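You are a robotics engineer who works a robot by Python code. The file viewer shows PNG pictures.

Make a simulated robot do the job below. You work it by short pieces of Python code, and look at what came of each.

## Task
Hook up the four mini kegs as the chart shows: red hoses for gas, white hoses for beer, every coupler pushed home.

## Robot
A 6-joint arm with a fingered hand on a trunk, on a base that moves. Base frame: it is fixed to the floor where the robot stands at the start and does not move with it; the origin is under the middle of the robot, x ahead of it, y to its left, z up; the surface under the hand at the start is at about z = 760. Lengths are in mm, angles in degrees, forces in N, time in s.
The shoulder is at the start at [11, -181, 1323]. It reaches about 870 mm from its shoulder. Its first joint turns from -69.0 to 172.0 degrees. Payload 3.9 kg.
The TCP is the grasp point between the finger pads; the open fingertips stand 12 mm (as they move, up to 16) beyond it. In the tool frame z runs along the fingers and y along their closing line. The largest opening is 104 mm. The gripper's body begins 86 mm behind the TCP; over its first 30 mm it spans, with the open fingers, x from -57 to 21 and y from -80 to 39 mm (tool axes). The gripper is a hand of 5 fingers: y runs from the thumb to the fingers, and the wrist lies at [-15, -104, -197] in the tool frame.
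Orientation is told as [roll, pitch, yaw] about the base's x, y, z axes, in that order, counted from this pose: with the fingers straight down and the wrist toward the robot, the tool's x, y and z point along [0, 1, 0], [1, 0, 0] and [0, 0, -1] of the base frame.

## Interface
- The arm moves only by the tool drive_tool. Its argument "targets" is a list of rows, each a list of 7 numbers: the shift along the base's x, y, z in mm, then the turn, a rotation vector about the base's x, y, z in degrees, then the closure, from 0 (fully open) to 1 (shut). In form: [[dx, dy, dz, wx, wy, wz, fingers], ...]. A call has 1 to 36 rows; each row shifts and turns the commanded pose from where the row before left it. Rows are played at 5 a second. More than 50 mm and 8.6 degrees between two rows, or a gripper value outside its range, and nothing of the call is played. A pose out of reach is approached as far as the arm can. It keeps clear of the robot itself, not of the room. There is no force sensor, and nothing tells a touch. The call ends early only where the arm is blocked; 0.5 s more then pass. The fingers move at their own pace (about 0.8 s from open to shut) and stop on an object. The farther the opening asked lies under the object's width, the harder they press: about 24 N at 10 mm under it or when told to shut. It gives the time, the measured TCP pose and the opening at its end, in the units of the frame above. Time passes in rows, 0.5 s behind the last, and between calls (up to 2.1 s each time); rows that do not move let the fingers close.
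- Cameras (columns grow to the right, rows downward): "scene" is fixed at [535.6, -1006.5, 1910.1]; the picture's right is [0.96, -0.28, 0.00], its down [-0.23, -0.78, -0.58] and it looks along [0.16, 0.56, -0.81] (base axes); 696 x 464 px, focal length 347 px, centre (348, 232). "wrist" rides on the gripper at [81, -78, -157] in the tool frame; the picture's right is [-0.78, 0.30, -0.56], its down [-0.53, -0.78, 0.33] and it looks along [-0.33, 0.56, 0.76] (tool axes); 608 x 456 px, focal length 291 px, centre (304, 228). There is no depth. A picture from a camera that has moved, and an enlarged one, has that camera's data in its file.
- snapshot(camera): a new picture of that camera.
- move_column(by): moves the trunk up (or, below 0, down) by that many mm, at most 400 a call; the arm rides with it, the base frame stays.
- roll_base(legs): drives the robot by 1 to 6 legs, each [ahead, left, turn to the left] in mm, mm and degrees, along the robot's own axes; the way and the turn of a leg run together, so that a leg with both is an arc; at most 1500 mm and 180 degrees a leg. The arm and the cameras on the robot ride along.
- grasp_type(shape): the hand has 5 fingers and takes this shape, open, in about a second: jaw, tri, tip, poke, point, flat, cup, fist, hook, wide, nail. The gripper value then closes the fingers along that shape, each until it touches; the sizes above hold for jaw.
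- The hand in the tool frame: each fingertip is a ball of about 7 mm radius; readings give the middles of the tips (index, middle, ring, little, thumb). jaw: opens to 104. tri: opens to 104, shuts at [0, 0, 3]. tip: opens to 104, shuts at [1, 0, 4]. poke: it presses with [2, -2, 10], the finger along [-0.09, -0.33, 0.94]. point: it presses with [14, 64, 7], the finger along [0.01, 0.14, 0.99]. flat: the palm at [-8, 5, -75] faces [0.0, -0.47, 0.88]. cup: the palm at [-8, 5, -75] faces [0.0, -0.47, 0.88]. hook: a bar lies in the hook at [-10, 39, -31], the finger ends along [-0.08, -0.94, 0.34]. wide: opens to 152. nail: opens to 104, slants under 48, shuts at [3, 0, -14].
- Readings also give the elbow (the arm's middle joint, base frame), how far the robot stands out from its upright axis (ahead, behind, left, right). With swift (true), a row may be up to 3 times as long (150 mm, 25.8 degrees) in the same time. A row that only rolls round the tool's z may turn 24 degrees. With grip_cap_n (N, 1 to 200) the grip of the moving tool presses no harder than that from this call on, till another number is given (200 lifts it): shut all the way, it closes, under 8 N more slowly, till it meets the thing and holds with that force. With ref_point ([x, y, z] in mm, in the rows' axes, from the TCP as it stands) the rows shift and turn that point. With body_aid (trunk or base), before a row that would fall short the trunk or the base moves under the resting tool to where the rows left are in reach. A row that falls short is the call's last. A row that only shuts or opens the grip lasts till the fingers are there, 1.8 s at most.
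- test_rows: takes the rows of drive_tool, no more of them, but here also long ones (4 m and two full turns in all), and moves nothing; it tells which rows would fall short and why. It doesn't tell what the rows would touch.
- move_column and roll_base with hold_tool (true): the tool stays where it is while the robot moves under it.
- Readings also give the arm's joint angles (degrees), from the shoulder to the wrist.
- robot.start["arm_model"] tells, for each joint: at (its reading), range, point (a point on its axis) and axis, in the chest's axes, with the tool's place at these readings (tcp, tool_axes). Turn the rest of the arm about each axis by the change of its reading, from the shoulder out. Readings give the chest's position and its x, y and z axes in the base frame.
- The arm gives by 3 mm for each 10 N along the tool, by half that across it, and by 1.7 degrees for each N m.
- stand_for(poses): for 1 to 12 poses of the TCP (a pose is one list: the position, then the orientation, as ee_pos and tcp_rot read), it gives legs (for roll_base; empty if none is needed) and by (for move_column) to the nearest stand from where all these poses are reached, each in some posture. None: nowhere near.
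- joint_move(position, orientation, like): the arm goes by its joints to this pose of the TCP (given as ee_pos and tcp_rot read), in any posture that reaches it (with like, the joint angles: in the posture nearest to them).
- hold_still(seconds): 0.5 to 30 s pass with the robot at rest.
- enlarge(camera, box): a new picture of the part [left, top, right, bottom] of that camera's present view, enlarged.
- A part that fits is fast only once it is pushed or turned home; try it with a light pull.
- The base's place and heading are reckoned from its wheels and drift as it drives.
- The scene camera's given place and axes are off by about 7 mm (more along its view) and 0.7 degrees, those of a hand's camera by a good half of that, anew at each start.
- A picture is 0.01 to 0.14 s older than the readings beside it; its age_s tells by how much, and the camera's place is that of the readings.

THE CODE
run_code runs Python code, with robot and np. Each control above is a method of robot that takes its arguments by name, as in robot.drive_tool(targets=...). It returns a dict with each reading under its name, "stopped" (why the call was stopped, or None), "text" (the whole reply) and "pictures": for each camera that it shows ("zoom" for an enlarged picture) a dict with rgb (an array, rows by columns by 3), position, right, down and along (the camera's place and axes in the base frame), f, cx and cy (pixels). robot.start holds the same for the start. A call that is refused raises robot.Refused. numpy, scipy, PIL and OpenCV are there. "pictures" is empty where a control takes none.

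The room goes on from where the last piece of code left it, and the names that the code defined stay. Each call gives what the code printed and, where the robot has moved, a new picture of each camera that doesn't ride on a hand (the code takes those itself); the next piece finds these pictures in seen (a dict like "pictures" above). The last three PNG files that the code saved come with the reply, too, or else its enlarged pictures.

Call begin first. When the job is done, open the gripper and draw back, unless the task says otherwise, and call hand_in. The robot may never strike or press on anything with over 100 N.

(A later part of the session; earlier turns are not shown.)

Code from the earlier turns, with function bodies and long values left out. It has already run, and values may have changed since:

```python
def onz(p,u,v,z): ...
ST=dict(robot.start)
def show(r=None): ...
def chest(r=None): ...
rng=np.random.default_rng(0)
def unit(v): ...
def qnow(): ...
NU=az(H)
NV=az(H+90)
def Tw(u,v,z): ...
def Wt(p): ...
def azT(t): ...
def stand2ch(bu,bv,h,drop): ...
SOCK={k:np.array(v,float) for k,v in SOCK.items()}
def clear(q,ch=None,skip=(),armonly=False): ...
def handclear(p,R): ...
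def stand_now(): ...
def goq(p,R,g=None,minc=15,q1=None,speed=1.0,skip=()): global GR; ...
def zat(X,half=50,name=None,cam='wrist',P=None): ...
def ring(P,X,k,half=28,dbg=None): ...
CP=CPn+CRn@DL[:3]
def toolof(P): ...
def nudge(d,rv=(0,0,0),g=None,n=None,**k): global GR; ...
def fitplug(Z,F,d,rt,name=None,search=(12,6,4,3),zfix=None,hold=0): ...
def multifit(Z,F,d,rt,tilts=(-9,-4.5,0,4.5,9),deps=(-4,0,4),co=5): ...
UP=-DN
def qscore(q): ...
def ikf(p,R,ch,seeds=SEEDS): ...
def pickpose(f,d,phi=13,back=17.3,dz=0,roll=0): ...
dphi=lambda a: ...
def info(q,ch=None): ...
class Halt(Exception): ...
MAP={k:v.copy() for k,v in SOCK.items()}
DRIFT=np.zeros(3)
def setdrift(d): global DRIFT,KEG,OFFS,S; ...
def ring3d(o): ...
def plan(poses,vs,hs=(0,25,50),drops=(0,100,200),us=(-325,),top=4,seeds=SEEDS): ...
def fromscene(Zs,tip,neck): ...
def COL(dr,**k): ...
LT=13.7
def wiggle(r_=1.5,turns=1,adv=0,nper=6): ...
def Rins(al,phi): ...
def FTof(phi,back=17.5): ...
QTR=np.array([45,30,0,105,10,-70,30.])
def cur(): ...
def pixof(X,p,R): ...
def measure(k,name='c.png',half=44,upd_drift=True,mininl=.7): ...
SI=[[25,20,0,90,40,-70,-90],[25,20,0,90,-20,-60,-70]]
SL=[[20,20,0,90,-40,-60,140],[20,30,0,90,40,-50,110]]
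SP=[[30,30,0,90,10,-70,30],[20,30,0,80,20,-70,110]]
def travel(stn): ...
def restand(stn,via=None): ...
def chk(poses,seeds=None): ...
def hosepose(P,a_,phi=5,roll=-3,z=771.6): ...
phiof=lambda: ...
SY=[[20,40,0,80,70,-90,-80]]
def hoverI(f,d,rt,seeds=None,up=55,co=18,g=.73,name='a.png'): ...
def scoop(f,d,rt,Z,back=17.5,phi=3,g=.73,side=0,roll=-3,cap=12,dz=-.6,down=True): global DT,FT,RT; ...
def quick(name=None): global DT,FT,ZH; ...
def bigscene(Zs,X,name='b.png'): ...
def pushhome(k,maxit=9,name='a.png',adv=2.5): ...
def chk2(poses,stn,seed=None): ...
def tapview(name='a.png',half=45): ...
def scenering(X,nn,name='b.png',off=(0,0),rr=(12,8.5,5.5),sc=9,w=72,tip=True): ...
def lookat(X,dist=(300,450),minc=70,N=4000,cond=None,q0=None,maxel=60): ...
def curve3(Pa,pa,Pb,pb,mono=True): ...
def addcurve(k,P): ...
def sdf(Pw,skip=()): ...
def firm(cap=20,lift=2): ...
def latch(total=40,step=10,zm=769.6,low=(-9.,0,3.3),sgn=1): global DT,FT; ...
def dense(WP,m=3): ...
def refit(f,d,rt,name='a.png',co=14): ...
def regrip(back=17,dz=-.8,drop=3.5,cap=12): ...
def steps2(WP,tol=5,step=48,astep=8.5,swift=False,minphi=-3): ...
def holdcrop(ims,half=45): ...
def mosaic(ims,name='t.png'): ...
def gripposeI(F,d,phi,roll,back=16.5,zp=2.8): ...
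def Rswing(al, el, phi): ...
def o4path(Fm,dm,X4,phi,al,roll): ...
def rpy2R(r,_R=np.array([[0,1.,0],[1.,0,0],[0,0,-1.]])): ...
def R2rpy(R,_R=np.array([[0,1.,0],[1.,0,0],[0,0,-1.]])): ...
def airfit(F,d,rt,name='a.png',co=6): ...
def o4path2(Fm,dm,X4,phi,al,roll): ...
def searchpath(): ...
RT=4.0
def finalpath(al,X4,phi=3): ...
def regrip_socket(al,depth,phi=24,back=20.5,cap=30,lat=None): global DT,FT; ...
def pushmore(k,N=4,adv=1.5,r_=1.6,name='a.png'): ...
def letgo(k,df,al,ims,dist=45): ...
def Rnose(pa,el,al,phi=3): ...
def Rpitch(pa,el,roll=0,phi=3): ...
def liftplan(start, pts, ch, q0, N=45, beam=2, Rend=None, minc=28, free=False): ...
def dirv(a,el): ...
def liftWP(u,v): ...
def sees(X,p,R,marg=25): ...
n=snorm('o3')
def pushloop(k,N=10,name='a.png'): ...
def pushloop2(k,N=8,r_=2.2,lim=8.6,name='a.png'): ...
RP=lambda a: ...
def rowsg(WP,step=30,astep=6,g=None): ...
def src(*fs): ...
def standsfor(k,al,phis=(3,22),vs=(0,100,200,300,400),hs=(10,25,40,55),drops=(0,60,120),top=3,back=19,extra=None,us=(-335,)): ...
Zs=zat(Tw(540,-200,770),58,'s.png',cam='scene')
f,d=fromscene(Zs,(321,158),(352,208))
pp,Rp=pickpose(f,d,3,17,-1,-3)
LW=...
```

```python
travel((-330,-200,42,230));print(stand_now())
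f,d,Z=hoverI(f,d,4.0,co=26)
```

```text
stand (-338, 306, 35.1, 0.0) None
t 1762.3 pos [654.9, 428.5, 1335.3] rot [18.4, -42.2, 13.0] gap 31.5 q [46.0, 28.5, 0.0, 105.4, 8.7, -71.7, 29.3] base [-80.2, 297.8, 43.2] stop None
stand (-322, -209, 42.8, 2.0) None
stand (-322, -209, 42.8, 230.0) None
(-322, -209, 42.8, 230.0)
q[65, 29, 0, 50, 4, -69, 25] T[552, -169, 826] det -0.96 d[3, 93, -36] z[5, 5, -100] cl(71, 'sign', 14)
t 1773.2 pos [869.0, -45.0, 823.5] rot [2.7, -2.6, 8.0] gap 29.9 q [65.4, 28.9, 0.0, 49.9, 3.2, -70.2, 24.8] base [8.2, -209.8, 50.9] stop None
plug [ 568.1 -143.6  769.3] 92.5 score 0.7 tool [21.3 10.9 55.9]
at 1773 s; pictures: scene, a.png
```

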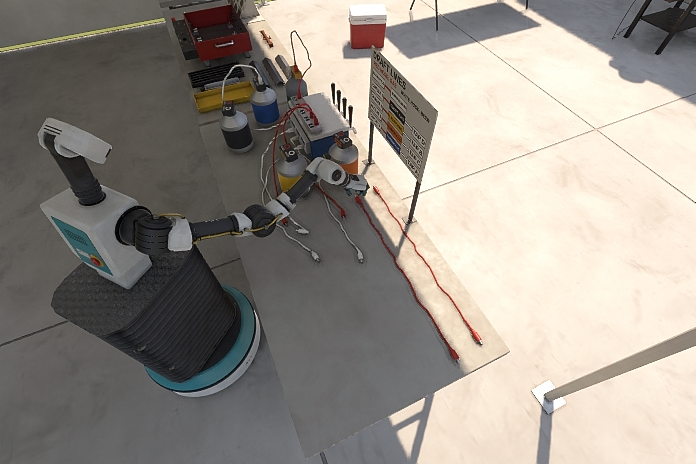

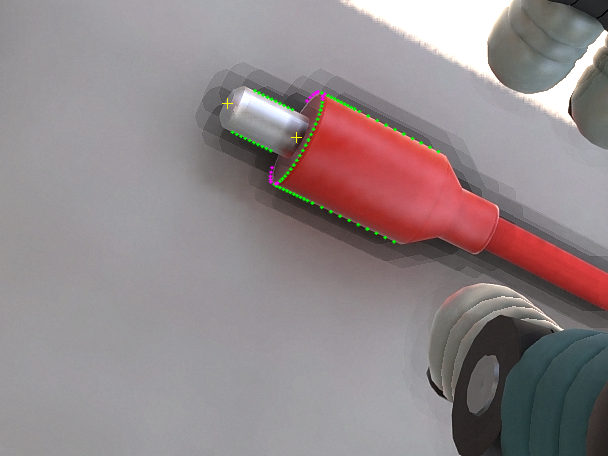

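```python
setdrift(DRIFT+NU*15.6-NV*1.4)
pp,Rp=pickpose(f,d,3,17,-1,-3);chk([(pp,Rp)])
scoop(f,d,4.0,Z,g=.74,dz=-1,back=17.5)
```

```text
(array([ 71.,  27.,   0.,  31.,   3., -55.,  21.]), 6, (66, 'kegl', 15), [(32, 'table', 8), (53, 'kega', 12)])
plug [ 568.9 -143.6  769.4] 92.5 score 0.76 tool [16.4 -1.1  9.4]
Traceback (most recent call last):
  File "code445", line 3, in <module>
    scoop(f,d,4.0,Z,g=.74,dz=-1,back=17.5)
    ~~~~~^^^^^^^^^^^^^^^^^^^^^^^^^^^^^^^^^
  File "code269", line 12, in scoop
    if e[2]>5.5: nudge([0,0,10]);raise Halt(f'descent held up {e}')
                                 ^^^^^^^^^^^^^^^^^^^^^^^^^^^^^^^^^^
Halt: descent held up [0.7 0.7 6. ]
at 1776 s; pictures: scene, a.png
```

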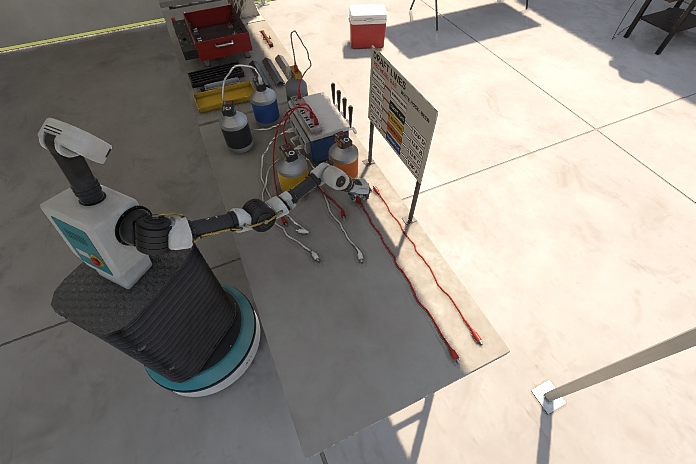

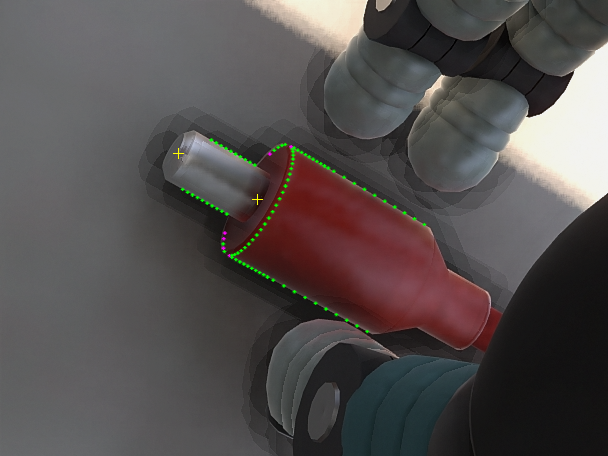

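```python
show();sn=stand_now()
chk2([(pp,Rp),cur()]+LW[:5],(sn[0],sn[1],sn[2],252))
COL(252,hold_tool=True);show()
f,d,Z=refit(f,d,4.0,'a.png',co=4);pp,Rp=pickpose(f,d,3,17.5,-1,-3);print(toolof(Z)[0]-pp,cur()[0]-pp)
```

```text
t 1776.3 pos [882.6, -37.8, 787.8] rot [2.9, -2.9, 11.0] gap 24.7 q [68.9, 27.8, 0.0, 37.3, 3.5, -59.7, 20.8] base [8.2, -209.7, 50.9] stop None
   [ 569. -160.  772.] (array([ 68.,  29.,   0.,  42.,   5., -63.,  21.]), 17, (66, 'kegl', 15), [(32, 'table', 8)])
   [ 568. -163.  788.] (array([ 69.,  30.,   0.,  45.,   6., -65.,  21.]), 20, (74, 'kegl', 13), [(48, 'table', 8)])
   [ 548. -165.  795.] (array([ 57.,  35.,   0.,  62.,  18., -69.,  34.]), 37, (64, 'table', 18), [(54, 'table', 8)])
   [ 540. -175.  840.] (array([ 46.,  46.,   0.,  77.,  34., -63.,  52.]), 44, (58, 'table', 18), [(84, 'table', 11)])
   [ 525. -180.  920.] (array([ 36.,  58.,   0.,  91.,  41., -55.,  79.]), 32, (85, 'table', 18), [(125, 'sign', 15)])
   [ 500. -175. 1010.] (array([ 32.,  65.,   0., 103.,  29., -56., 105.]), 15, (112, 'table', 18), [(160, 'sign', 15)])
   [ 480. -150. 1120.] (array([ 55.,  23.,   0.,  95., -48., -66., 101.]), 30, (32, 'table', 18), [(120, 'kegl', 0)])
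stand (-322, -209, 42.8, 252.0) None
t 1777.5 pos [882.2, -38.0, 788.2] rot [2.9, -2.9, 10.9] gap 24.7 q [68.7, 29.0, 0.0, 44.8, 4.9, -65.5, 20.9] base [8.2, -209.7, 50.9] stop None
plug [ 566.8 -143.5  769.1] 92.3 score 0.59 tool [16.9 -1.4 18.3]
[ 0.9 -0.2 14.5] [ 0.2 -1.8 16.1]
at 1777 s; pictures: scene, a.png
```

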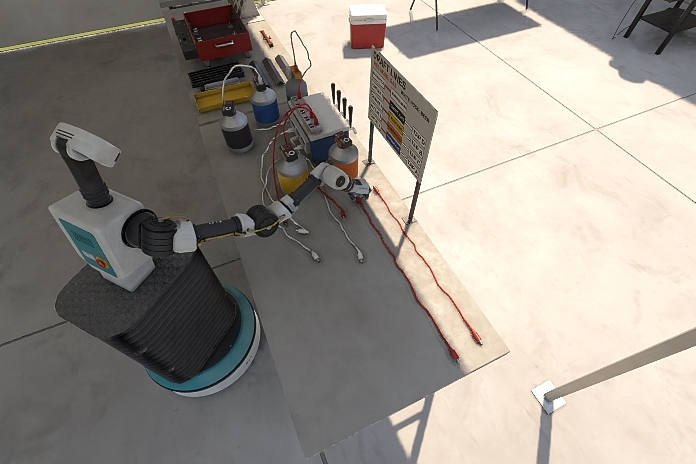

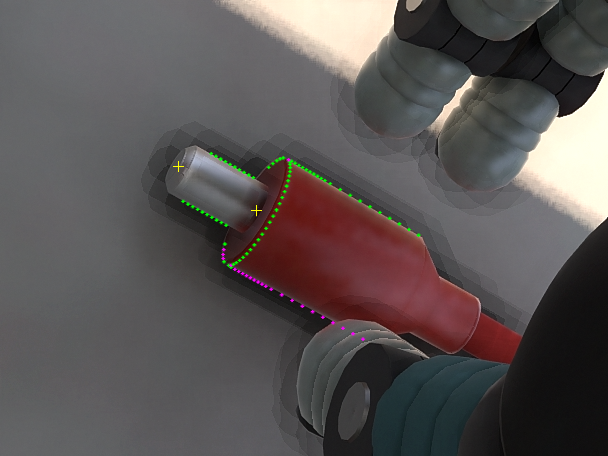

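```python
scoop(f,d,4.0,Z,g=.74,dz=-1,back=17.5)
```

```text
plug [ 567.6 -143.6  769.4] 92.4 score 0.69 tool [16.1  0.2  9.2]
  fine [ 0.5  0.3 -3.2] [-0.2 -0.1  0. ]
z 773.9 want 772.1069143020794
gaps [11.4, 11.4, 11.4, 11.4, 12.5]
t1785.7 quick F [16.5 -0.3  4.4] phi -0.8 yaw -1.1 pinch [ 0.  -0.   4.6] score 0.71 gap 12.5
at 1786 s; pictures: scene, a.png, b.png
```

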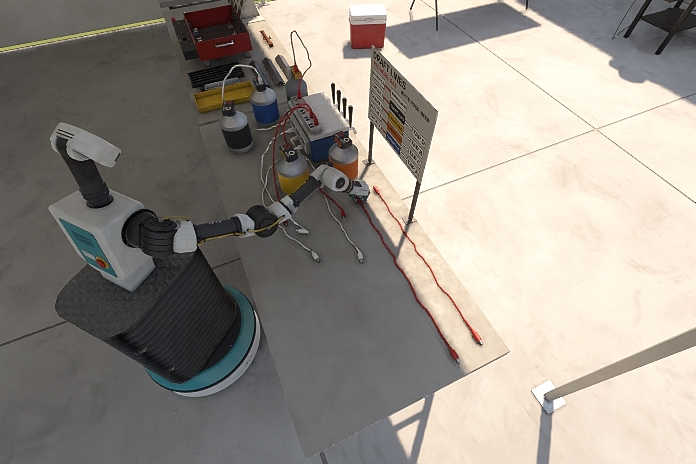

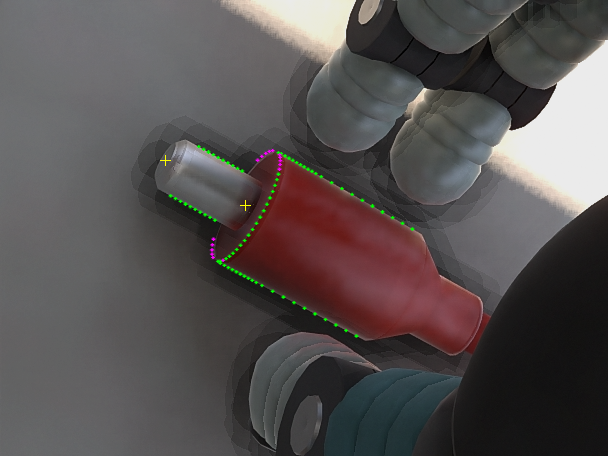

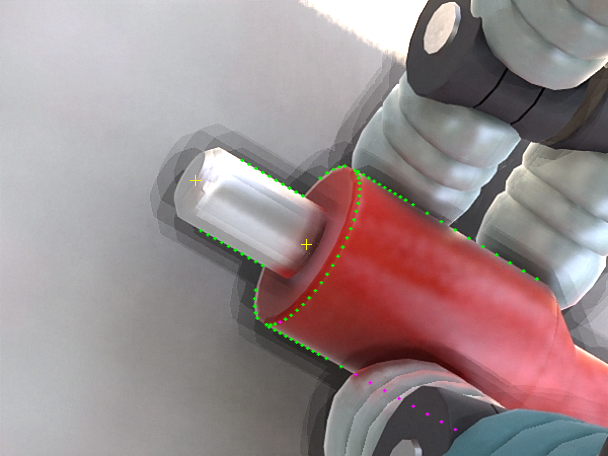

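```python
nudge([0,0,4],n=3);print(ST['finger_gap'],ST['fingertips']);quick('b.png');nudge([0,0,0],n=3);print(ST['finger_gap'],ST['fingertips']);print(Wt(cur()[0]))
```

```text
12.5 [[9.4, 12.2, 3.1], [-9.0, 12.7, 4.1], [-24.5, -3.6, -65.2], [-36.5, -5.7, -70.5], [0.5, -14.6, 2.7]]
t1786.6 quick F [16.2 -0.2  4.4] phi 0.2 yaw -0.5 pinch [ 0.  -0.1  4.4] score 0.74 gap 12.5
12.5 [[9.4, 12.2, 3.1], [-9.0, 12.7, 4.1], [-24.5, -3.6, -65.2], [-36.5, -5.7, -70.5], [0.5, -14.6, 2.7]]
[ 567.6 -161.1  780.9]
at 1787 s; pictures: scene, b.png
```

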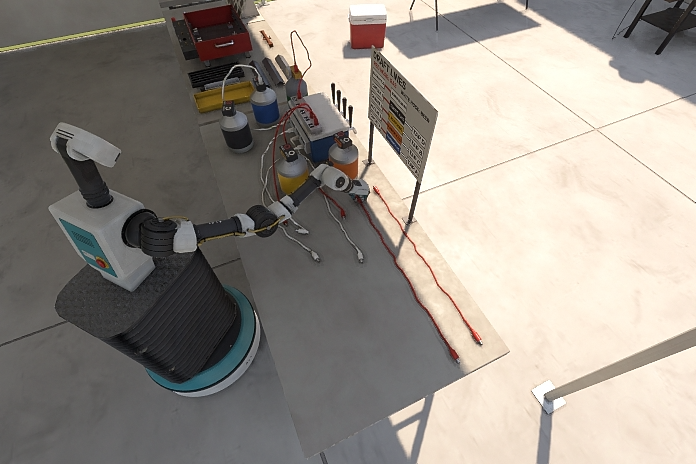

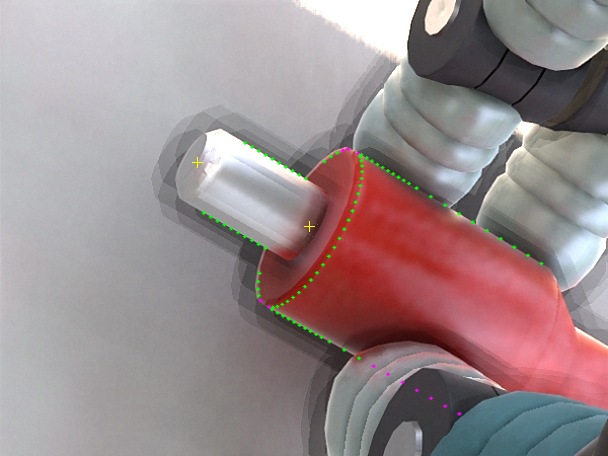

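```python
LW=[(Tw(563,-168,800),Rpitch(89,13,-3)),(Tw(555,-180,845),Rpitch(85,31,-5)),(Tw(540,-190,920),Rpitch(78,48,-4)),(Tw(520,-185,1010),Rpitch(75,57,-8))]
chk(LW)
ok=steps2(LW,minphi=-5)
```

```text
(array([ 62.,  35.,   0.,  55.,  19., -66.,  29.]), 30, (84, 'table', 18), [(59, 'table', 8), (76, 'sign', 15)])
   (array([ 50.,  45.,   0.,  71.,  36., -61.,  46.]), 45, (70, 'table', 18), [(88, 'sign', 15), (88, 'table', 11)])
   (array([ 39.,  57.,   0.,  85.,  46., -53.,  71.]), 33, (89, 'table', 18), [(108, 'sign', 15), (144, 'kega', 8)])
   (array([ 35.,  65.,   0.,  96.,  39., -51.,  95.]), 19, (118, 'table', 18), [(136, 'sign', 15), (170, 'kega', 8)])
t1788.1 quick F [15.7  0.2  5.6] phi 0.2 yaw -0.9 pinch [0.  0.5 5.5] score 0.71 gap 12.5
t1789.2 quick F [15.7  0.2  5.6] phi 1.2 yaw -0.8 pinch [0.  0.4 5.2] score 0.72 gap 11.1
t1790.3 quick F [16.1  0.4  6.7] phi 5.4 yaw 0.7 pinch [0.  0.2 5.2] score 0.67 gap 10.8
t1791.5 quick F [16.   0.4  6.5] phi 5.6 yaw 1.0 pinch [0.  0.1 5. ] score 0.7 gap 10.8
at 1792 s; pictures: scene, t.png
```

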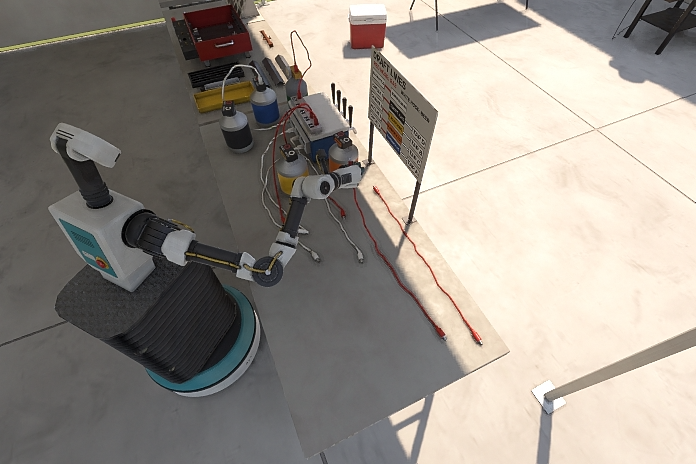

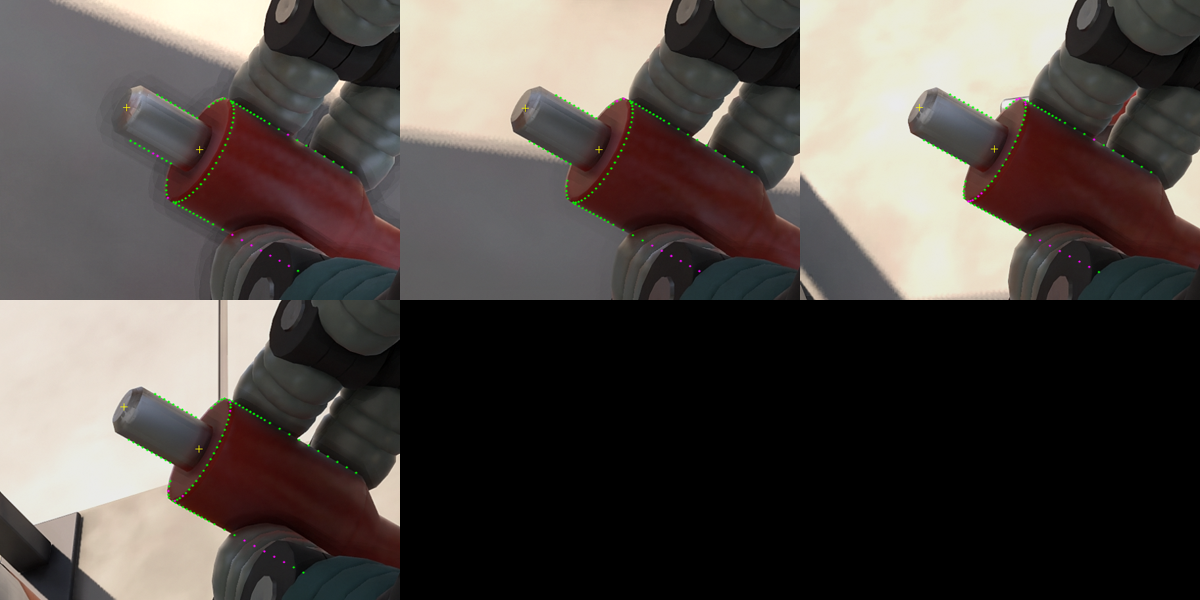

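```python
sn=stand_now()
C1=[(Tw(500,-160,1120),Rnose(80,59,22)),(Tw(485,-110,1170),Rnose(78,58,8))]
chk(dense([cur()]+C1,2))
C2=[(Tw(472,-40,1215),Rnose(75,56,-5)),(Tw(470,60,1230),Rnose(72,55,-15)),(Tw(470,160,1240),Rnose(70,52,-22))]
print('mid');o=plan([C1[-1]]+C2,(-50,0,50,100,150),hs=(35,45,55),drops=(60,120,180),us=(-335,),seeds=[qnow()]+SP,top=4)
X2=SOCK['o2'];al=-28
FP=finalpath(al,X2,phi=5);print([Wt(w[0]).round() for w in FP],[handclear(*w)[0] for w in FP])
C3=[(Tw(470,290,1250),Rnose(65,52,-25))]
Rr=Rins(al,22);reg=(X2-Rr@FTof(22,20),Rr);Ri=Rins(al,5);ins=(X2-Ri@FTof(5,16)+UP*5,Ri)
print('ins');o=plan(C3+FP+[ins,reg],(200,250,300,350,400),hs=(35,45,55,62),drops=(0,40,80,120),us=(-335,),seeds=[qnow()]+SP,top=6)
```

```text
(array([ 37.,  64.,   0.,  96.,  39., -53.,  93.]), 22, (114, 'table', 18), [(134, 'sign', 15), (170, 'kega', 8)])
   (array([ 46.,  44.,   0., 100.,  -5., -66.,  99.]), 38, (54, 'table', 18), [(167, 'sign', 9), (169, 'kega', 8)])
   (array([ 56.,  25.,   0.,  91., -47., -64., 104.]), 34, (42, 'table', 18), [(120, 'kegl', 0), (178, 'kega', 8)])
   (array([ 62.,  19.,   0.,  84., -60., -64., 106.]), 23, (46, 'kegl', 15), [(105, 'kegl', 0), (184, 'kega', 8)])
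   (array([ 67.,  13.,   0.,  77., -73., -64., 110.]), 16, (42, 'kegl', 13), [(104, 'kegl', 0), (197, 'kega', 8)])
mid
   (11.1, 11, (44, 'kegl', 15), (-335, 150, 35, 180), [[19, 67, 89, -31, -61, 145], [44, 41, 85, -56, -63, 122], [57, 22, 71, -83, -65, 124], [68, 10, 52, -104, -71, 132]])
   (10.5, 11, (46, 'kegl', 15), (-335, 150, 35, 120), [[17, 58, 82, -42, -55, 149], [36, 38, 80, -63, -62, 133], [50, 21, 66, -88, -66, 135], [62, 10, 45, -106, -74, 142]])
   (9.9, 10, (50, 'kegl', 15), (-335, 150, 35, 60), [[15, 51, 75, -54, -51, 157], [30, 36, 74, -70, -61, 144], [44, 20, 60, -92, -68, 145], [58, 10, 36, -109, -78, 152]])
   (9.0, 9, (48, 'kegl', 15), (-335, 50, 45, 120), [[5, 67, 90, -36, -73, 154], [33, 41, 82, -64, -72, 131], [51, 23, 63, -90, -74, 134], [67, 13, 34, -108, -82, 145]])
[array([ 482.,  285., 1150.]), array([ 492.,  285., 1120.]), array([ 505.,  288., 1075.]), array([ 517.,  288., 1015.]), array([517., 288., 967.])] [(63, 'kegs', 0), (60, 'kegs', 0), (56, 'hr2', 7), (36, 'hr2', 7), (6, 'man', 15)]
ins
   (18.0, 22, (37, 'hr2', 15), (-335, 200, 55, 120), [[59, 27, 48, -98, -85, 135], [39, 32, 56, -98, -74, 131], [27, 39, 66, -95, -57, 99], [22, 42, 72, -75, -41, 53], [23, 38, 76, -36, -39, -16], [22, 36, 69, -47, -34, -5], [22, 36, 69, -47, -34, -5], [25, 39, 77, -15, -46, -23]])
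   (18.0, 25, (37, 'hr2', 15), (-335, 200, 62, 120), [[52, 37, 55, -89, -88, 131], [30, 42, 62, -86, -80, 129], [15, 51, 70, -81, -66, 98], [7, 56, 77, -63, -52, 58], [8, 54, 81, -32, -46, 1], [8, 49, 74, -41, -41, 7], [8, 49, 74, -41, -41, 7], [9, 55, 82, -11, -47, -4]])
   (17.3, 17, (36, 'hr2', 15), (-335, 200, 55, 80), [[56, 26, 43, -98, -87, 141], [38, 30, 48, -101, -76, 138], [27, 36, 59, -101, -59, 106], [21, 39, 66, -85, -40, 62], [22, 36, 68, -46, -34, -7], [22, 34, 60, -60, -29, 8], [22, 34, 60, -60, -29, 8], [24, 35, 70, -21, -39, -18]])
   (17.3, 18, (36, 'hr2', 15), (-335, 250, 55, 80), [[48, 31, 54, -91, -86, 137], [30, 36, 56, -94, -76, 137], [18, 43, 64, -93, -60, 107], [12, 47, 70, -78, -43, 66], [13, 44, 73, -42, -35, -1], [13, 41, 65, -55, -30, 12], [13, 41, 65, -55, -30, 12], [15, 43, 75, -16, -38, -13]])
   (16.7, 24, (35, 'hr2', 15), (-335, 200, 62, 80), [[48, 35, 51, -90, -89, 137], [29, 39, 55, -90, -81, 136], [15, 46, 64, -88, -66, 104], [8, 50, 71, -72, -50, 64], [9, 48, 74, -41, -41, 5], [10, 44, 65, -52, -36, 15], [10, 44, 65, -52, -36, 15], [10, 48, 75, -18, -42, -3]])
   (14.7, 23, (32, 'kegs', 9), (-335, 250, 55, 120), [[52, 33, 58, -90, -84, 131], [32, 38, 63, -90, -75, 130], [19, 47, 71, -86, -60, 100], [12, 51, 77, -68, -44, 58], [13, 48, 81, -32, -40, -7], [13, 44, 74, -43, -35, 2], [13, 44, 74, -43, -35, 2], [15, 48, 82, -10, -44, -15]])
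at 1792 s; pictures: none, as the robot has not moved
```

```python
ok=steps2(C1,minphi=-5)
chk2([cur()]+C2[:2],(-335,10,45,150))
chk2(C2[1:]+C3,(-335,200,57,115))
```

```text
t1793.9 quick F [16.4  0.1  5.9] phi 5.4 yaw 1.1 pinch [ 0.  -0.3  4.4] score 0.67 gap 10.9
t1795.0 quick F [16.1 -0.   6.1] phi 6.0 yaw 0.0 pinch [ 0.  -0.   4.4] score 0.65 gap 11.4
   [ 485. -110. 1170.] (array([ 20.,  57.,   0.,  91., -41., -71., 139.]), 29, (43, 'kegl', 15), [(104, 'kegl', 0)])
   [ 472.  -40. 1215.] (array([ 43.,  35.,   0.,  81., -68., -71., 125.]), 42, (57, 'kegl', 13), [(123, 'kegl', 0)])
   [ 470.   60. 1230.] (array([ 58.,  19.,   0.,  60., -94., -74., 132.]), 24, (78, 'kegl', 12), [(143, 'hr3', 0)])
   [ 470.   60. 1230.] None
   [ 470.  160. 1240.] (array([ 31.,  50.,   0.,  74., -70., -87., 133.]), 26, (89, 'hr2', 15), [(148, 'hr2', 0)])
   [ 470.  290. 1250.] (array([ 57.,  29.,   0.,  49., -95., -86., 134.]), 24, (45, 'kegs', 9), [(93, 'hw1', 0)])
at 1795 s; pictures: scene, t.png
```

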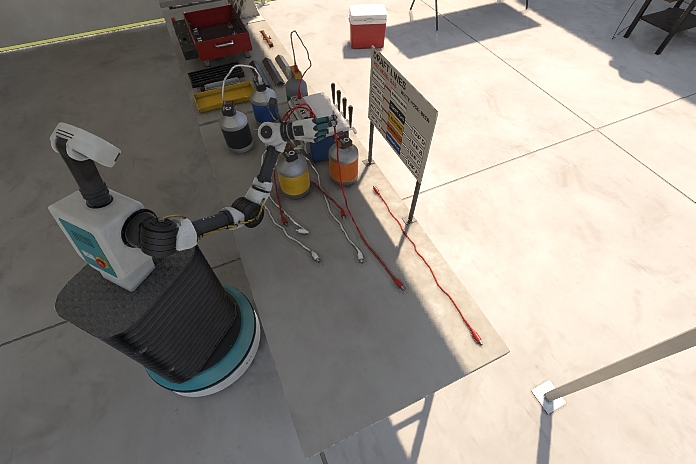

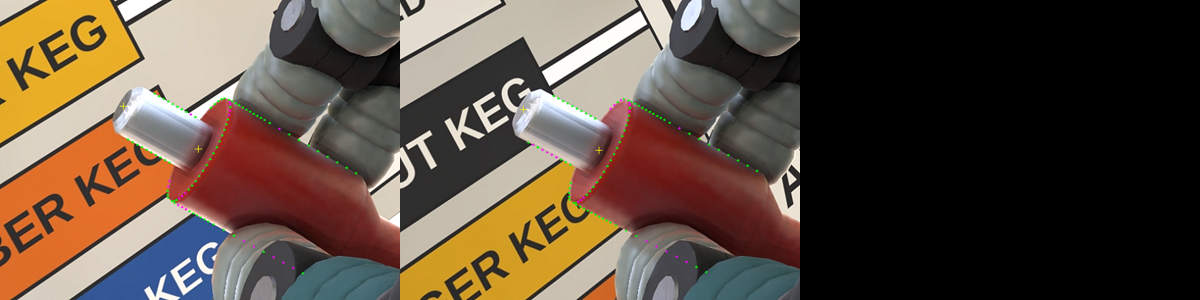

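```python
def restchk(stn,N=6):
    s0=np.array(stand_now(),float);s1=np.array(stn,float);path=[]
    a=s0.copy()
    def leg(a,idx):
        b=a.copy();b[idx]=s1[idx];return [a+(b-a)*t for t in np.linspace(0,1,N)[1:]],b
    order=([[3]] if s1[3]<s0[3]-15 else [])+[[0,1],[2]]+([[3]] if s1[3]>s0[3]+15 else [])
    for idx in order: l,a=leg(a,idx);path+=l
    q=qnow();worst=(999,);ws=99
    for s in path:
        ch=stand2ch(*s);q2=ikf(*cur(),ch,[q])
        if q2 is None: print('no ik at',s.round());return False
        q=q2;worst=min(worst,clear(q,ch,armonly=True));ws=min(ws,qscore(q))
    print('restand path clearance',worst,'score',round(ws));return worst[0]>=22 and ws>0
def RS(stn):
    if not restchk(stn): raise Halt('restand path')
    restand(stn)
RS((-335,10,45,150));quick()
ok=steps2(C2[:2],minphi=-5)
```

```text
restand path clearance (42, 'kegl', 15) score 15
at new stand (array([ 20.,  57.,   0.,  91., -41., -71., 139.]), 29, (43, 'kegl', 32))
stand (-322, -209, 42.8, 150.0) None
stand (-333, 17, 45.0, 151.0) None
t1803.3 quick F [15.6 -0.3  4.7] phi 0.8 yaw -0.9 pinch [ 0.  -0.   4.4] score 0.69 gap 12.0
t1804.9 quick F [17.1  0.2  4.8] phi -2.0 yaw -0.6 pinch [0.  0.4 5.4] score 0.62 gap 12.4
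t1806.6 quick F [16.2  0.6  5.3] phi 1.9 yaw 1.7 pinch [0.  0.1 4.7] score 0.65 gap 12.5
at 1807 s; pictures: scene, t.png
```

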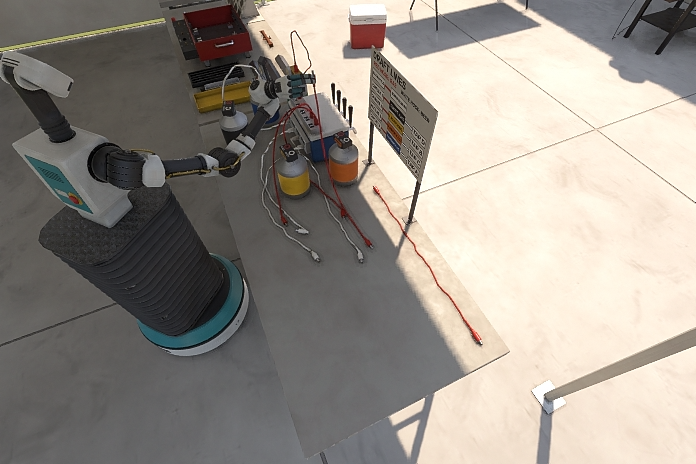

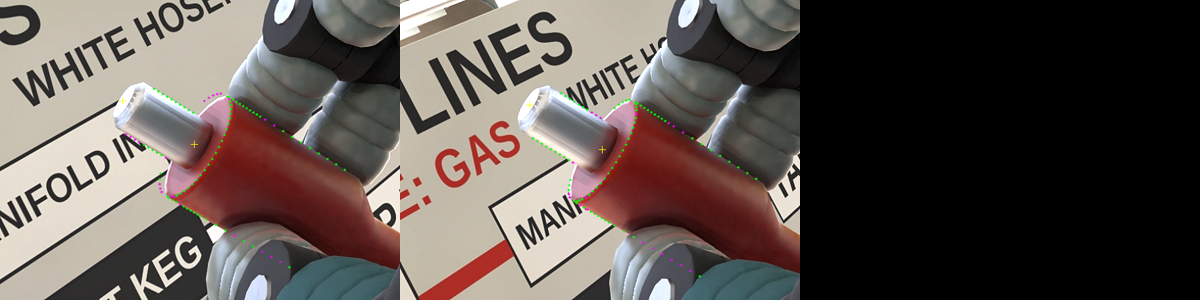

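```python
w=(Tw(466,135,1235),Rnose(70,54,-20));chk([w]);chk2([w],(-335,200,57,115))
ok=steps2([w],minphi=-6)
RS((-335,195,57,115));quick('b.png');Zs=zat(Tw(450,0,900),110,'s.png',cam='scene')
```

```text
(array([  70.,   11.,    0.,   38., -107.,  -81.,  141.]), 13, (89, 'hr2', 15), [(147, 'hr3', 1), (148, 'hr2', 0)])
   [ 466.  135. 1235.] (array([ 24.,  56.,   0.,  79., -61., -91., 135.]), 22, (88, 'hr2', 15), [(147, 'hr3', 1)])
t1807.4 quick F [16.   0.7  5.8] phi 1.9 yaw 1.6 pinch [0.  0.3 5.2] score 0.65 gap 12.5
restand path clearance (85, 'hr2', 15) score 8
at new stand (array([ 26.,  54.,   0.,  77., -63., -90., 135.]), 23, (86, 'hr2', 32))
stand (-333, 17, 45.0, 115.0) None
stand (-342, 195, 56.8, 117.0) None
t1815.1 quick F [15.1  1.2  6.4] phi 3.0 yaw 1.9 pinch [0.  0.7 5.6] score 0.65 gap 12.2
at 1816 s; pictures: scene, t.png, b.png, s.png
```

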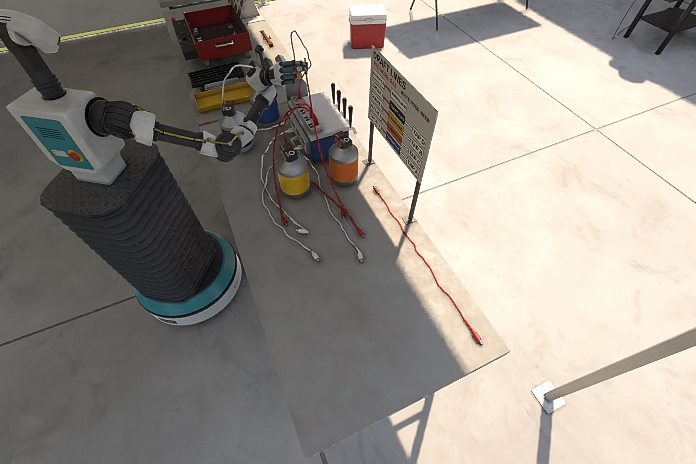

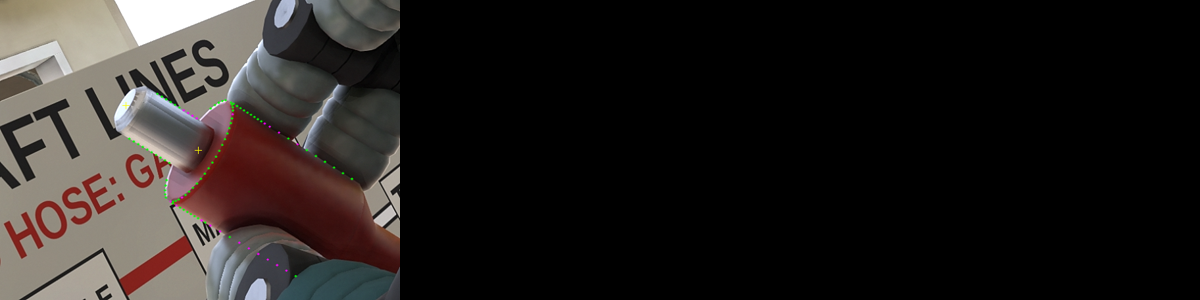

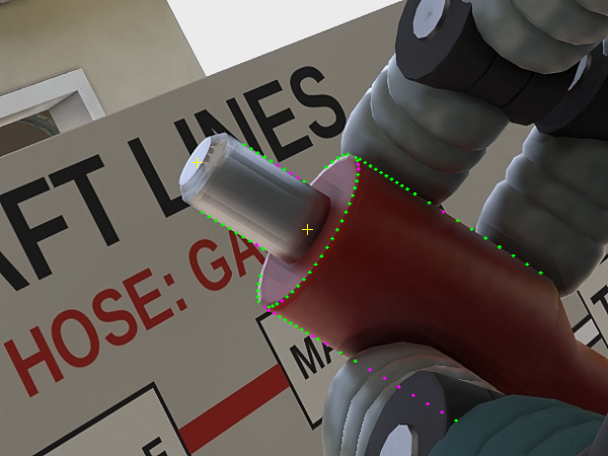

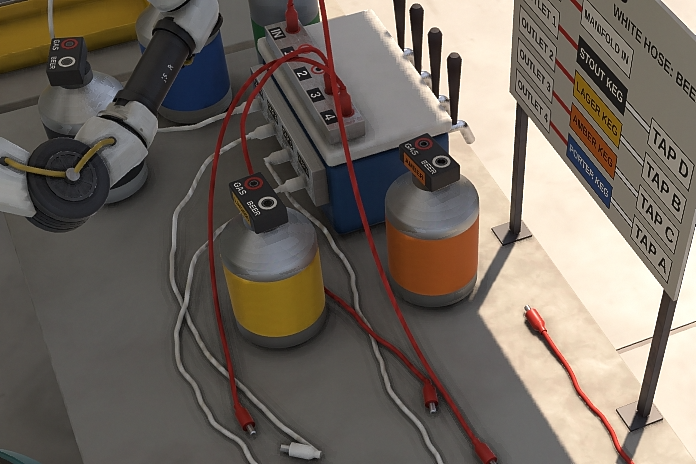

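```python
for pa,el,al_ in ((85,58,-20),(85,58,-5),(90,60,-10),(78,58,-15)):
    print(pa,el,al_);chk([(Tw(462,160,1245),Rnose(pa,el,al_)),(Tw(460,215,1260),Rnose(pa,el,al_)),(Tw(458,265,1280),Rnose(pa,el,al_))])
```

```text
85 58 -20
   (array([ 31.,  50.,   0.,  74., -70., -86., 143.]), 25, (87, 'hr2', 15), [(147, 'hr2', 0), (149, 'hr3', 1)])
   (array([ 42.,  41.,   0.,  68., -81., -82., 140.]), 28, (101, 'kegs', 12), [(155, 'kegs', 0), (173, 'hw1', 0)])
   (array([ 51.,  34.,   0.,  62., -90., -80., 139.]), 29, (73, 'kegs', 11), [(139, 'hw1', 0), (162, 'plpB', 0)])
85 58 -5
   (array([ 18.,  61.,   0.,  88., -50., -86., 141.]), 27, (107, 'kegl', 9), [(169, 'hr3', 1), (176, 'hr2', 1)])
   (array([ 34.,  46.,   0.,  82., -64., -79., 132.]), 34, (123, 'kegs', 12), [(169, 'kegs', 0), (190, 'hr3', 4)])
   (array([ 45.,  37.,   0.,  76., -74., -74., 129.]), 39, (91, 'kegs', 11), [(179, 'kegs', 0), (183, 'hw1', 0)])
90 60 -10
   (array([ 23.,  56.,   0.,  83., -58., -85., 145.]), 23, (102, 'kegl', 9), [(159, 'hr3', 1), (163, 'hr2', 0)])
   (array([ 36.,  45.,   0.,  77., -71., -79., 139.]), 29, (114, 'kegs', 12), [(159, 'kegs', 0), (182, 'hr2', 1)])
   (array([ 46.,  36.,   0.,  71., -80., -76., 136.]), 32, (83, 'kegs', 11), [(166, 'hw1', 0), (170, 'kegs', 0)])
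78 58 -15
   (array([ 29.,  52.,   0.,  79., -64., -86., 137.]), 27, (107, 'hr2', 15), [(164, 'hr3', 1), (166, 'hr2', 0)])
   (array([ 41.,  41.,   0.,  73., -75., -81., 133.]), 32, (104, 'kegs', 12), [(165, 'kegs', 0), (185, 'hw1', 0)])
   (array([ 51.,  34.,   0.,  66., -84., -79., 132.]), 34, (75, 'kegs', 9), [(154, 'hw1', 0), (177, 'kegs', 0)])
at 1816 s; pictures: none, as the robot has not moved
```

```python
ok=steps2([(Tw(464,135,1235),Rnose(88,59,-12)),(Tw(462,175,1250),Rnose(88,59,-12)),(Tw(460,220,1262),Rnose(88,59,-12)),(Tw(458,265,1275),Rnose(88,59,-12))],minphi=-4)
Zs=zat(Tw(450,0,900),110,'s.png',cam='scene')
```

```text
t1819.6 quick F [15.7  1.   7. ] phi 0.8 yaw 1.7 pinch [0.  0.6 6.8] score 0.65 gap 10.2
t1821.5 quick F [15.2  1.1  7.5] phi 2.9 yaw 2.6 pinch [0.  0.4 6.7] score 0.64 gap 10.1
t1823.3 quick F [14.9  1.4  7.5] phi 3.5 yaw 3.7 pinch [0.  0.4 6.6] score 0.7 gap 10.2
t1824.2 quick F [14.9  0.7  6.1] phi 2.9 yaw 2.5 pinch [0.  0.  5.4] score 0.73 gap 9.9
at 1824 s; pictures: scene, t.png, s.png
```

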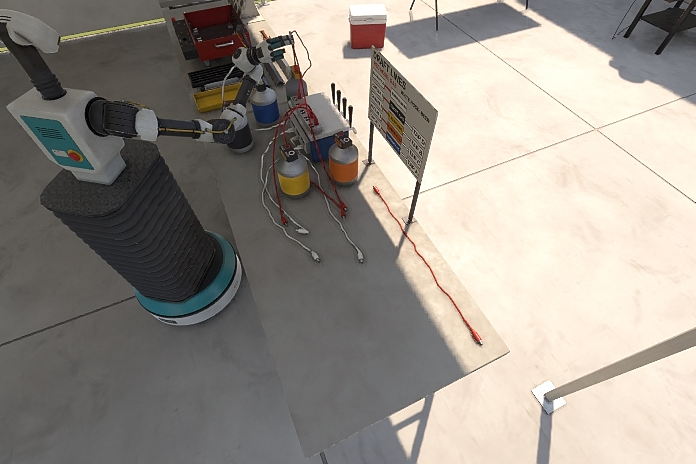

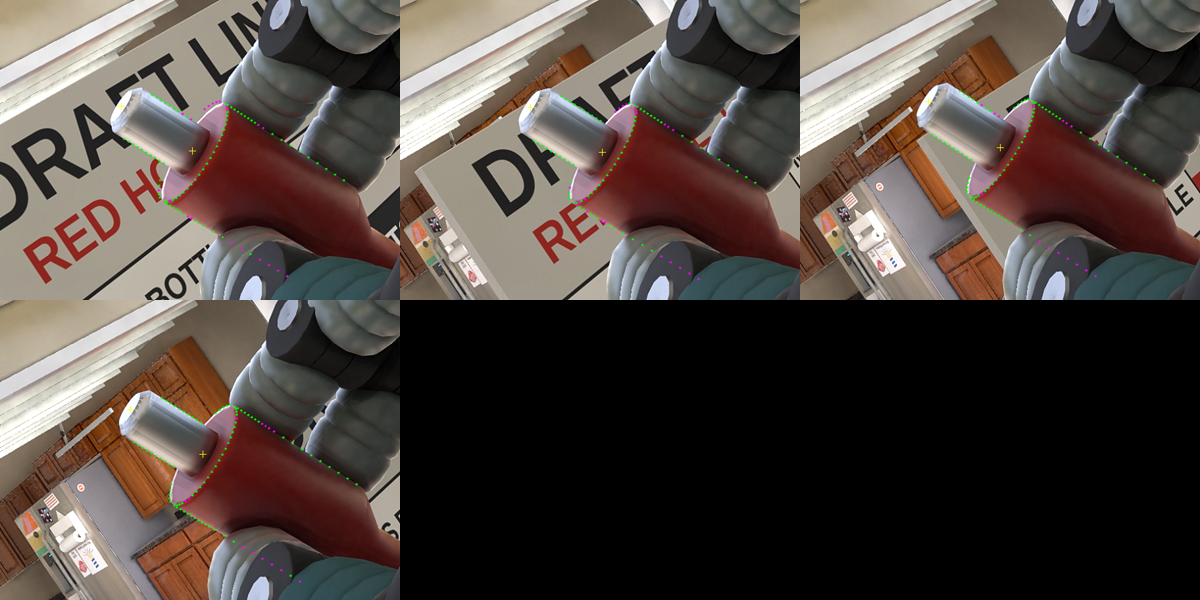

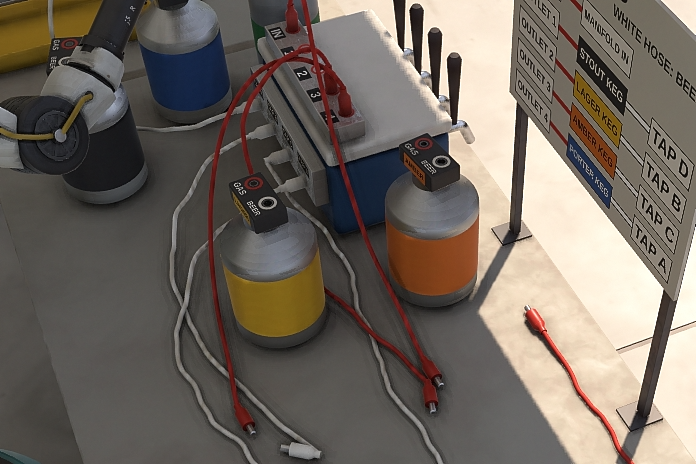

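```python
X2=SOCK['o2'];print(Wt(X2))
for P_,R_ in ((Tw(440,245,1120),Rnose(40,55,10)),(Tw(445,245,1130),Rnose(50,50,0)),(Tw(450,250,1140),Rnose(50,45,-10)),(Tw(440,240,1150),Rnose(55,45,0)),(Tw(450,250,1130),Rnose(45,50,-15))):
    print(pixof(X2,P_,R_),sees(X2,P_,R_),(P_+R_@CP)[2].round());chk([(P_,R_)])
```

```text
[520.  286.1 945.6]
(array([272.7, 439.9]), np.float64(282.5074037195659)) False 1229.0
   (array([ 32.,  37.,   0.,  89., -46., -94., 121.]), 19, (61, 'kegs', 13), [(96, 'hr3', 11), (102, 'hr2', 11)])
(array([262.3, 523.3]), np.float64(230.74478686554696)) False 1202.0
   (array([ 35.,  33.,   0.,  77., -65., -89., 121.]), 24, (34, 'kegs', 13), [(97, 'kegs', 0), (102, 'hr3', 11)])
(array([255. , 595.3]), np.float64(195.03059040195595)) False 1187.0
   (array([ 41.,  31.,   0.,  65., -78., -89., 122.]), 24, (19, 'kegs', 12), [(88, 'kegs', 0), (110, 'hr3', 11)])
(array([239.7, 576.9]), np.float64(213.95312732419757)) False 1206.0
   (array([ 34.,  35.,   0.,  80., -67., -88., 115.]), 25, (42, 'kegs', 13), [(101, 'kegs', 0), (121, 'hr3', 11)])
(array([274.3, 576.7]), np.float64(198.74371320216736)) False 1185.0
   (array([ 44.,  29.,   0.,  59., -79., -93., 129.]), 20, (11, 'kegs', 12), [(87, 'kegs', 0), (96, 'hw1', 0)])
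at 1824 s; pictures: none, as the robot has not moved
```

```python
def viewsearch(X,box,pas,els,als,dref,N=600,minc=45,top=4):
    out=[];q0=qnow()
    for i in range(N):
        P_=Tw(*[rng.uniform(*b) for b in box]);a=(rng.uniform(*pas),rng.uniform(*els),rng.uniform(*als));R_=Rnose(*a)
        if not sees(X,P_,R_): continue
        uv,dep=pixof(X,P_,R_)
        if uv[1]>405: continue
        q=ikf(P_,R_,chest(),[q0])
        if q is None or qscore(q)<10: continue
        c=clear(q)
        if c[0]<minc: continue
        cam=P_+R_@CP;out.append((round(np.degrees(np.arccos((R_@dphi(3))@dref))),Wt(P_).round().tolist(),np.round(a).tolist(),uv.round().tolist(),round(np.linalg.norm(cam-X)),round(np.degrees(np.arcsin(unit(cam-X)[2]))),c,round(qscore(q))))
    out.sort(key=lambda o:o[0])
    for o in out[:top]: print(o)
    return out
dref=azT(85)*np.cos(np.radians(65))+UP*np.sin(np.radians(65))
o=viewsearch(X2,[(390,470),(190,270),(1090,1180)],(15,80),(45,72),(-10,45),dref,N=2500,top=8)
```

```text
(14, [394.0, 230.0, 1095.0], [62.0, 56.0, 23.0], [245.0, 400.0], 367, 42, (66, 'kegs', 32), 19)
(18, [396.0, 263.0, 1110.0], [75.0, 47.0, 30.0], [264.0, 403.0], 374, 40, (52, 'kegs', 32), 28)
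(19, [400.0, 235.0, 1095.0], [43.0, 60.0, 17.0], [254.0, 393.0], 365, 46, (55, 'kegs', 32), 16)
(19, [393.0, 230.0, 1096.0], [41.0, 64.0, 15.0], [258.0, 395.0], 372, 45, (57, 'kegs', 32), 14)
(20, [413.0, 266.0, 1104.0], [76.0, 45.0, 37.0], [270.0, 388.0], 362, 43, (72, 'kegs', 32), 21)
(21, [400.0, 240.0, 1113.0], [48.0, 55.0, 19.0], [250.0, 400.0], 376, 48, (71, 'kegs', 32), 15)
(21, [405.0, 239.0, 1105.0], [34.0, 66.0, 13.0], [279.0, 398.0], 370, 48, (56, 'kegs', 32), 16)
(22, [410.0, 268.0, 1133.0], [66.0, 46.0, 35.0], [270.0, 390.0], 388, 49, (97, 'kegs', 32), 23)
at 1824 s; pictures: none, as the robot has not moved
```

```python
VW=[(Tw(438,255,1200),Rnose(72,58,5)),(Tw(405,243,1115),Rnose(49,55,21))]
chk(dense([cur()]+VW,2))
ok=steps2(VW,minphi=-4)
X,o=measure('o2','c.png',half=26)
```

```text
(array([ 46.,  36.,   0.,  70., -82., -77., 136.]), 32, (80, 'kegs', 11), [(159, 'hw1', 0), (166, 'kegs', 0)])
   (array([ 39.,  37.,   0.,  80., -71., -79., 129.]), 34, (73, 'kegs', 12), [(147, 'kegs', 0), (174, 'hw1', 0)])
   (array([ 32.,  39.,   0.,  88., -60., -82., 124.]), 31, (71, 'kegs', 13), [(133, 'kegs', 0), (152, 'hr3', 11)])
   (array([ 26.,  41.,   0.,  98., -47., -89., 121.]), 24, (74, 'kegs', 13), [(128, 'hr3', 11), (133, 'kegs', 0)])
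   (array([ 18.,  46.,   0., 106., -32., -97., 124.]), 16, (77, 'kegs', 15), [(105, 'hr3', 11), (115, 'hr2', 11)])
t1825.9 quick F [14.2  1.2  6.9] phi 3.6 yaw 3.7 pinch [0.  0.3 6.1] score 0.65 gap 9.8
t1827.7 quick F [14.4  1.3  6.9] phi 2.1 yaw 3.0 pinch [0.  0.5 6.4] score 0.69 gap 9.8
socket o2 [749.1 408.1 969.2] vs map [-22.8   8.6  23.6] z-based [-2.  10.4  0. ] inl 0.23 elev 49
Traceback (most recent call last):
  File "code458", line 4, in <module>
    X,o=measure('o2','c.png',half=26)
        ~~~~~~~^^^^^^^^^^^^^^^^^^^^^^
  File "code109", line 10, in measure
    if o['inl']<mininl: raise Halt('poor ring fit')
                        ^^^^^^^^^^^^^^^^^^^^^^^^^^^
Halt: poor ring fit
at 1828 s; pictures: scene, t.png, c.png
```

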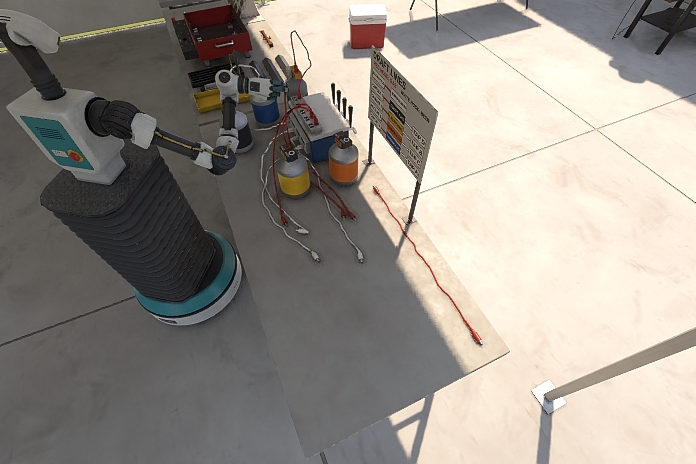

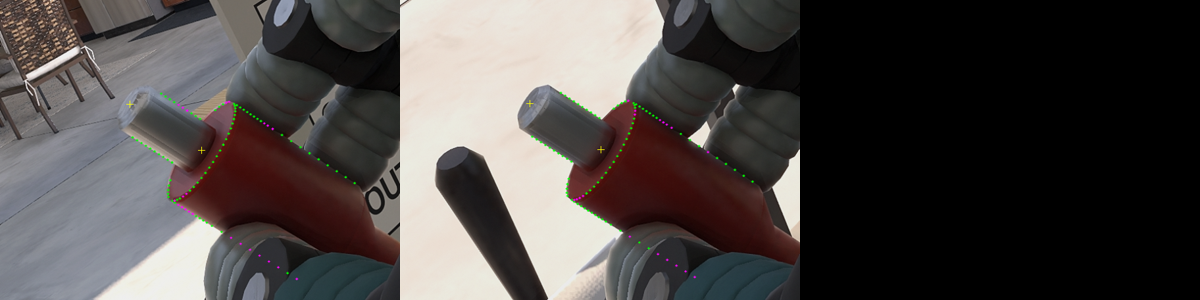

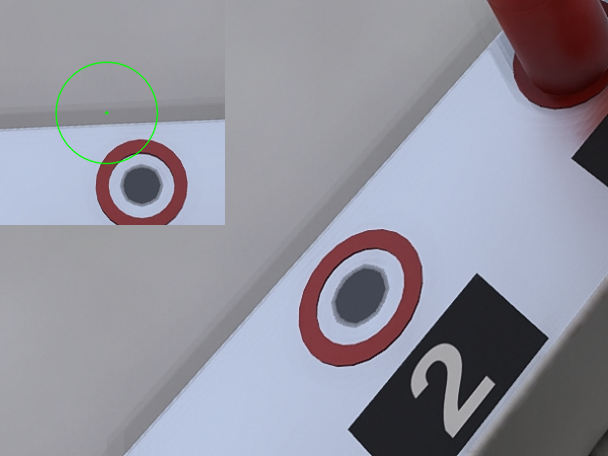

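```python
Z=zat(SOCK['o2'],50);x_=onz(Z,360,296,MAP['o2'][2]);print(Wt(x_));d_=x_-MAP['o2'];d_[2]=0;setdrift(d_)
X,o=measure('o2','c.png',half=26);Z=zat(SOCK['o2'],50);o2=ring(Z,SOCK['o2'],'o2');Xz=onz(Z,*o2['uv'],MAP['o2'][2]);print(Wt(X),Wt(Xz),Wt(ring3d(o2)))
Zs=zat(Tw(450,100,950),100,'s.png',cam='scene')
```

```text
[501.3 288.  945.6]
socket o2 [755.9 398.8 942.1] vs map [ 2.8  0.  -3.4] z-based [-0.  -0.1  0. ] inl 1.0 elev 51
[504.1 287.7 942.1] [501.3 288.  945.6] [504.1 287.7 942.1]
at 1828 s; pictures: c.png, s.png
```

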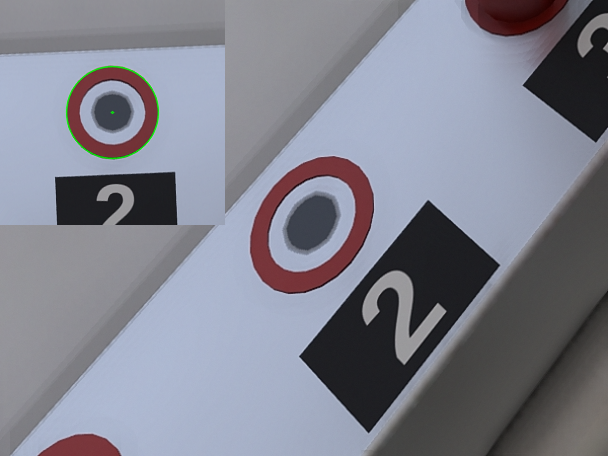

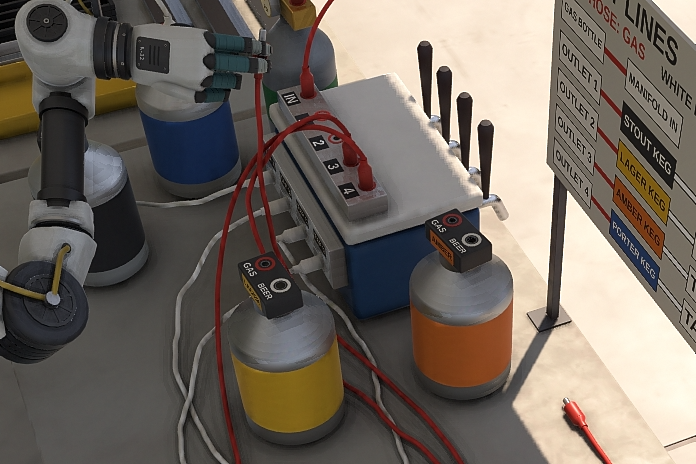

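```python
XS=Tw(502.4,287.9,944.6);n=UP.copy()
def hov(X,gap,al,phi=3): 
    Rf=Rswing(al,-90,phi);return (X+UP*gap-Rf@FTof(phi,14),Rf)
RO2=[(Tw(425,265,1130),Rswing(12,40,3)),(Tw(445,278,1125),Rswing(8,10,3)),(Tw(462,284,1110),Rswing(2,-20,3)),(Tw(482,288,1075),Rswing(-8,-52,3)),hov(XS,70,-16),hov(XS,35,-22)]
chk(RO2+[hov(XS,17,-24),hov(XS,6,-24)])
```

```text
(array([  6.,  50.,   0.,  89., -71., -70., 147.]), 21, (68, 'hr2', 15), [(67, 'kegs', 0), (82, 'hr3', 11)])
   (array([  4.,  56.,   0.,  82., -82., -60., 136.]), 32, (39, 'hr2', 15), [(73, 'hr2', 2), (78, 'hr3', 2)])
   (array([ -1.,  63.,   0.,  80., -85., -50., 118.]), 27, (26, 'hr3', 15), [(57, 'hr2', 7), (66, 'hr3', 2)])
   (array([  1.,  62.,   0.,  79., -77., -36.,  81.]), 24, (25, 'hr3', 15), [(35, 'hr2', 7), (51, 'hr3', 8)])
   (array([ 10.,  51.,   0.,  84., -30., -31.,  -7.]), 19, (51, 'hr2', 15), [(25, 'hr2', 7), (45, 'hr3', 8)])
   (array([ 14.,  44.,   0.,  78., -40., -34.,  -5.]), 22, (44, 'hr2', 15), [(29, 'hr2', 7), (31, 'man', 15)])
   (array([ 15.,  41.,   0.,  75., -46., -34.,  -2.]), 22, (38, 'hr2', 15), [(13, 'man', 15), (30, 'hr2', 2)])
   (array([ 15.,  41.,   0.,  73., -49., -33.,   1.]), 21, (32, 'hr2', 15), [(2, 'man', 15), (23, 'box', 15)])
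at 1828 s; pictures: none, as the robot has not moved
```

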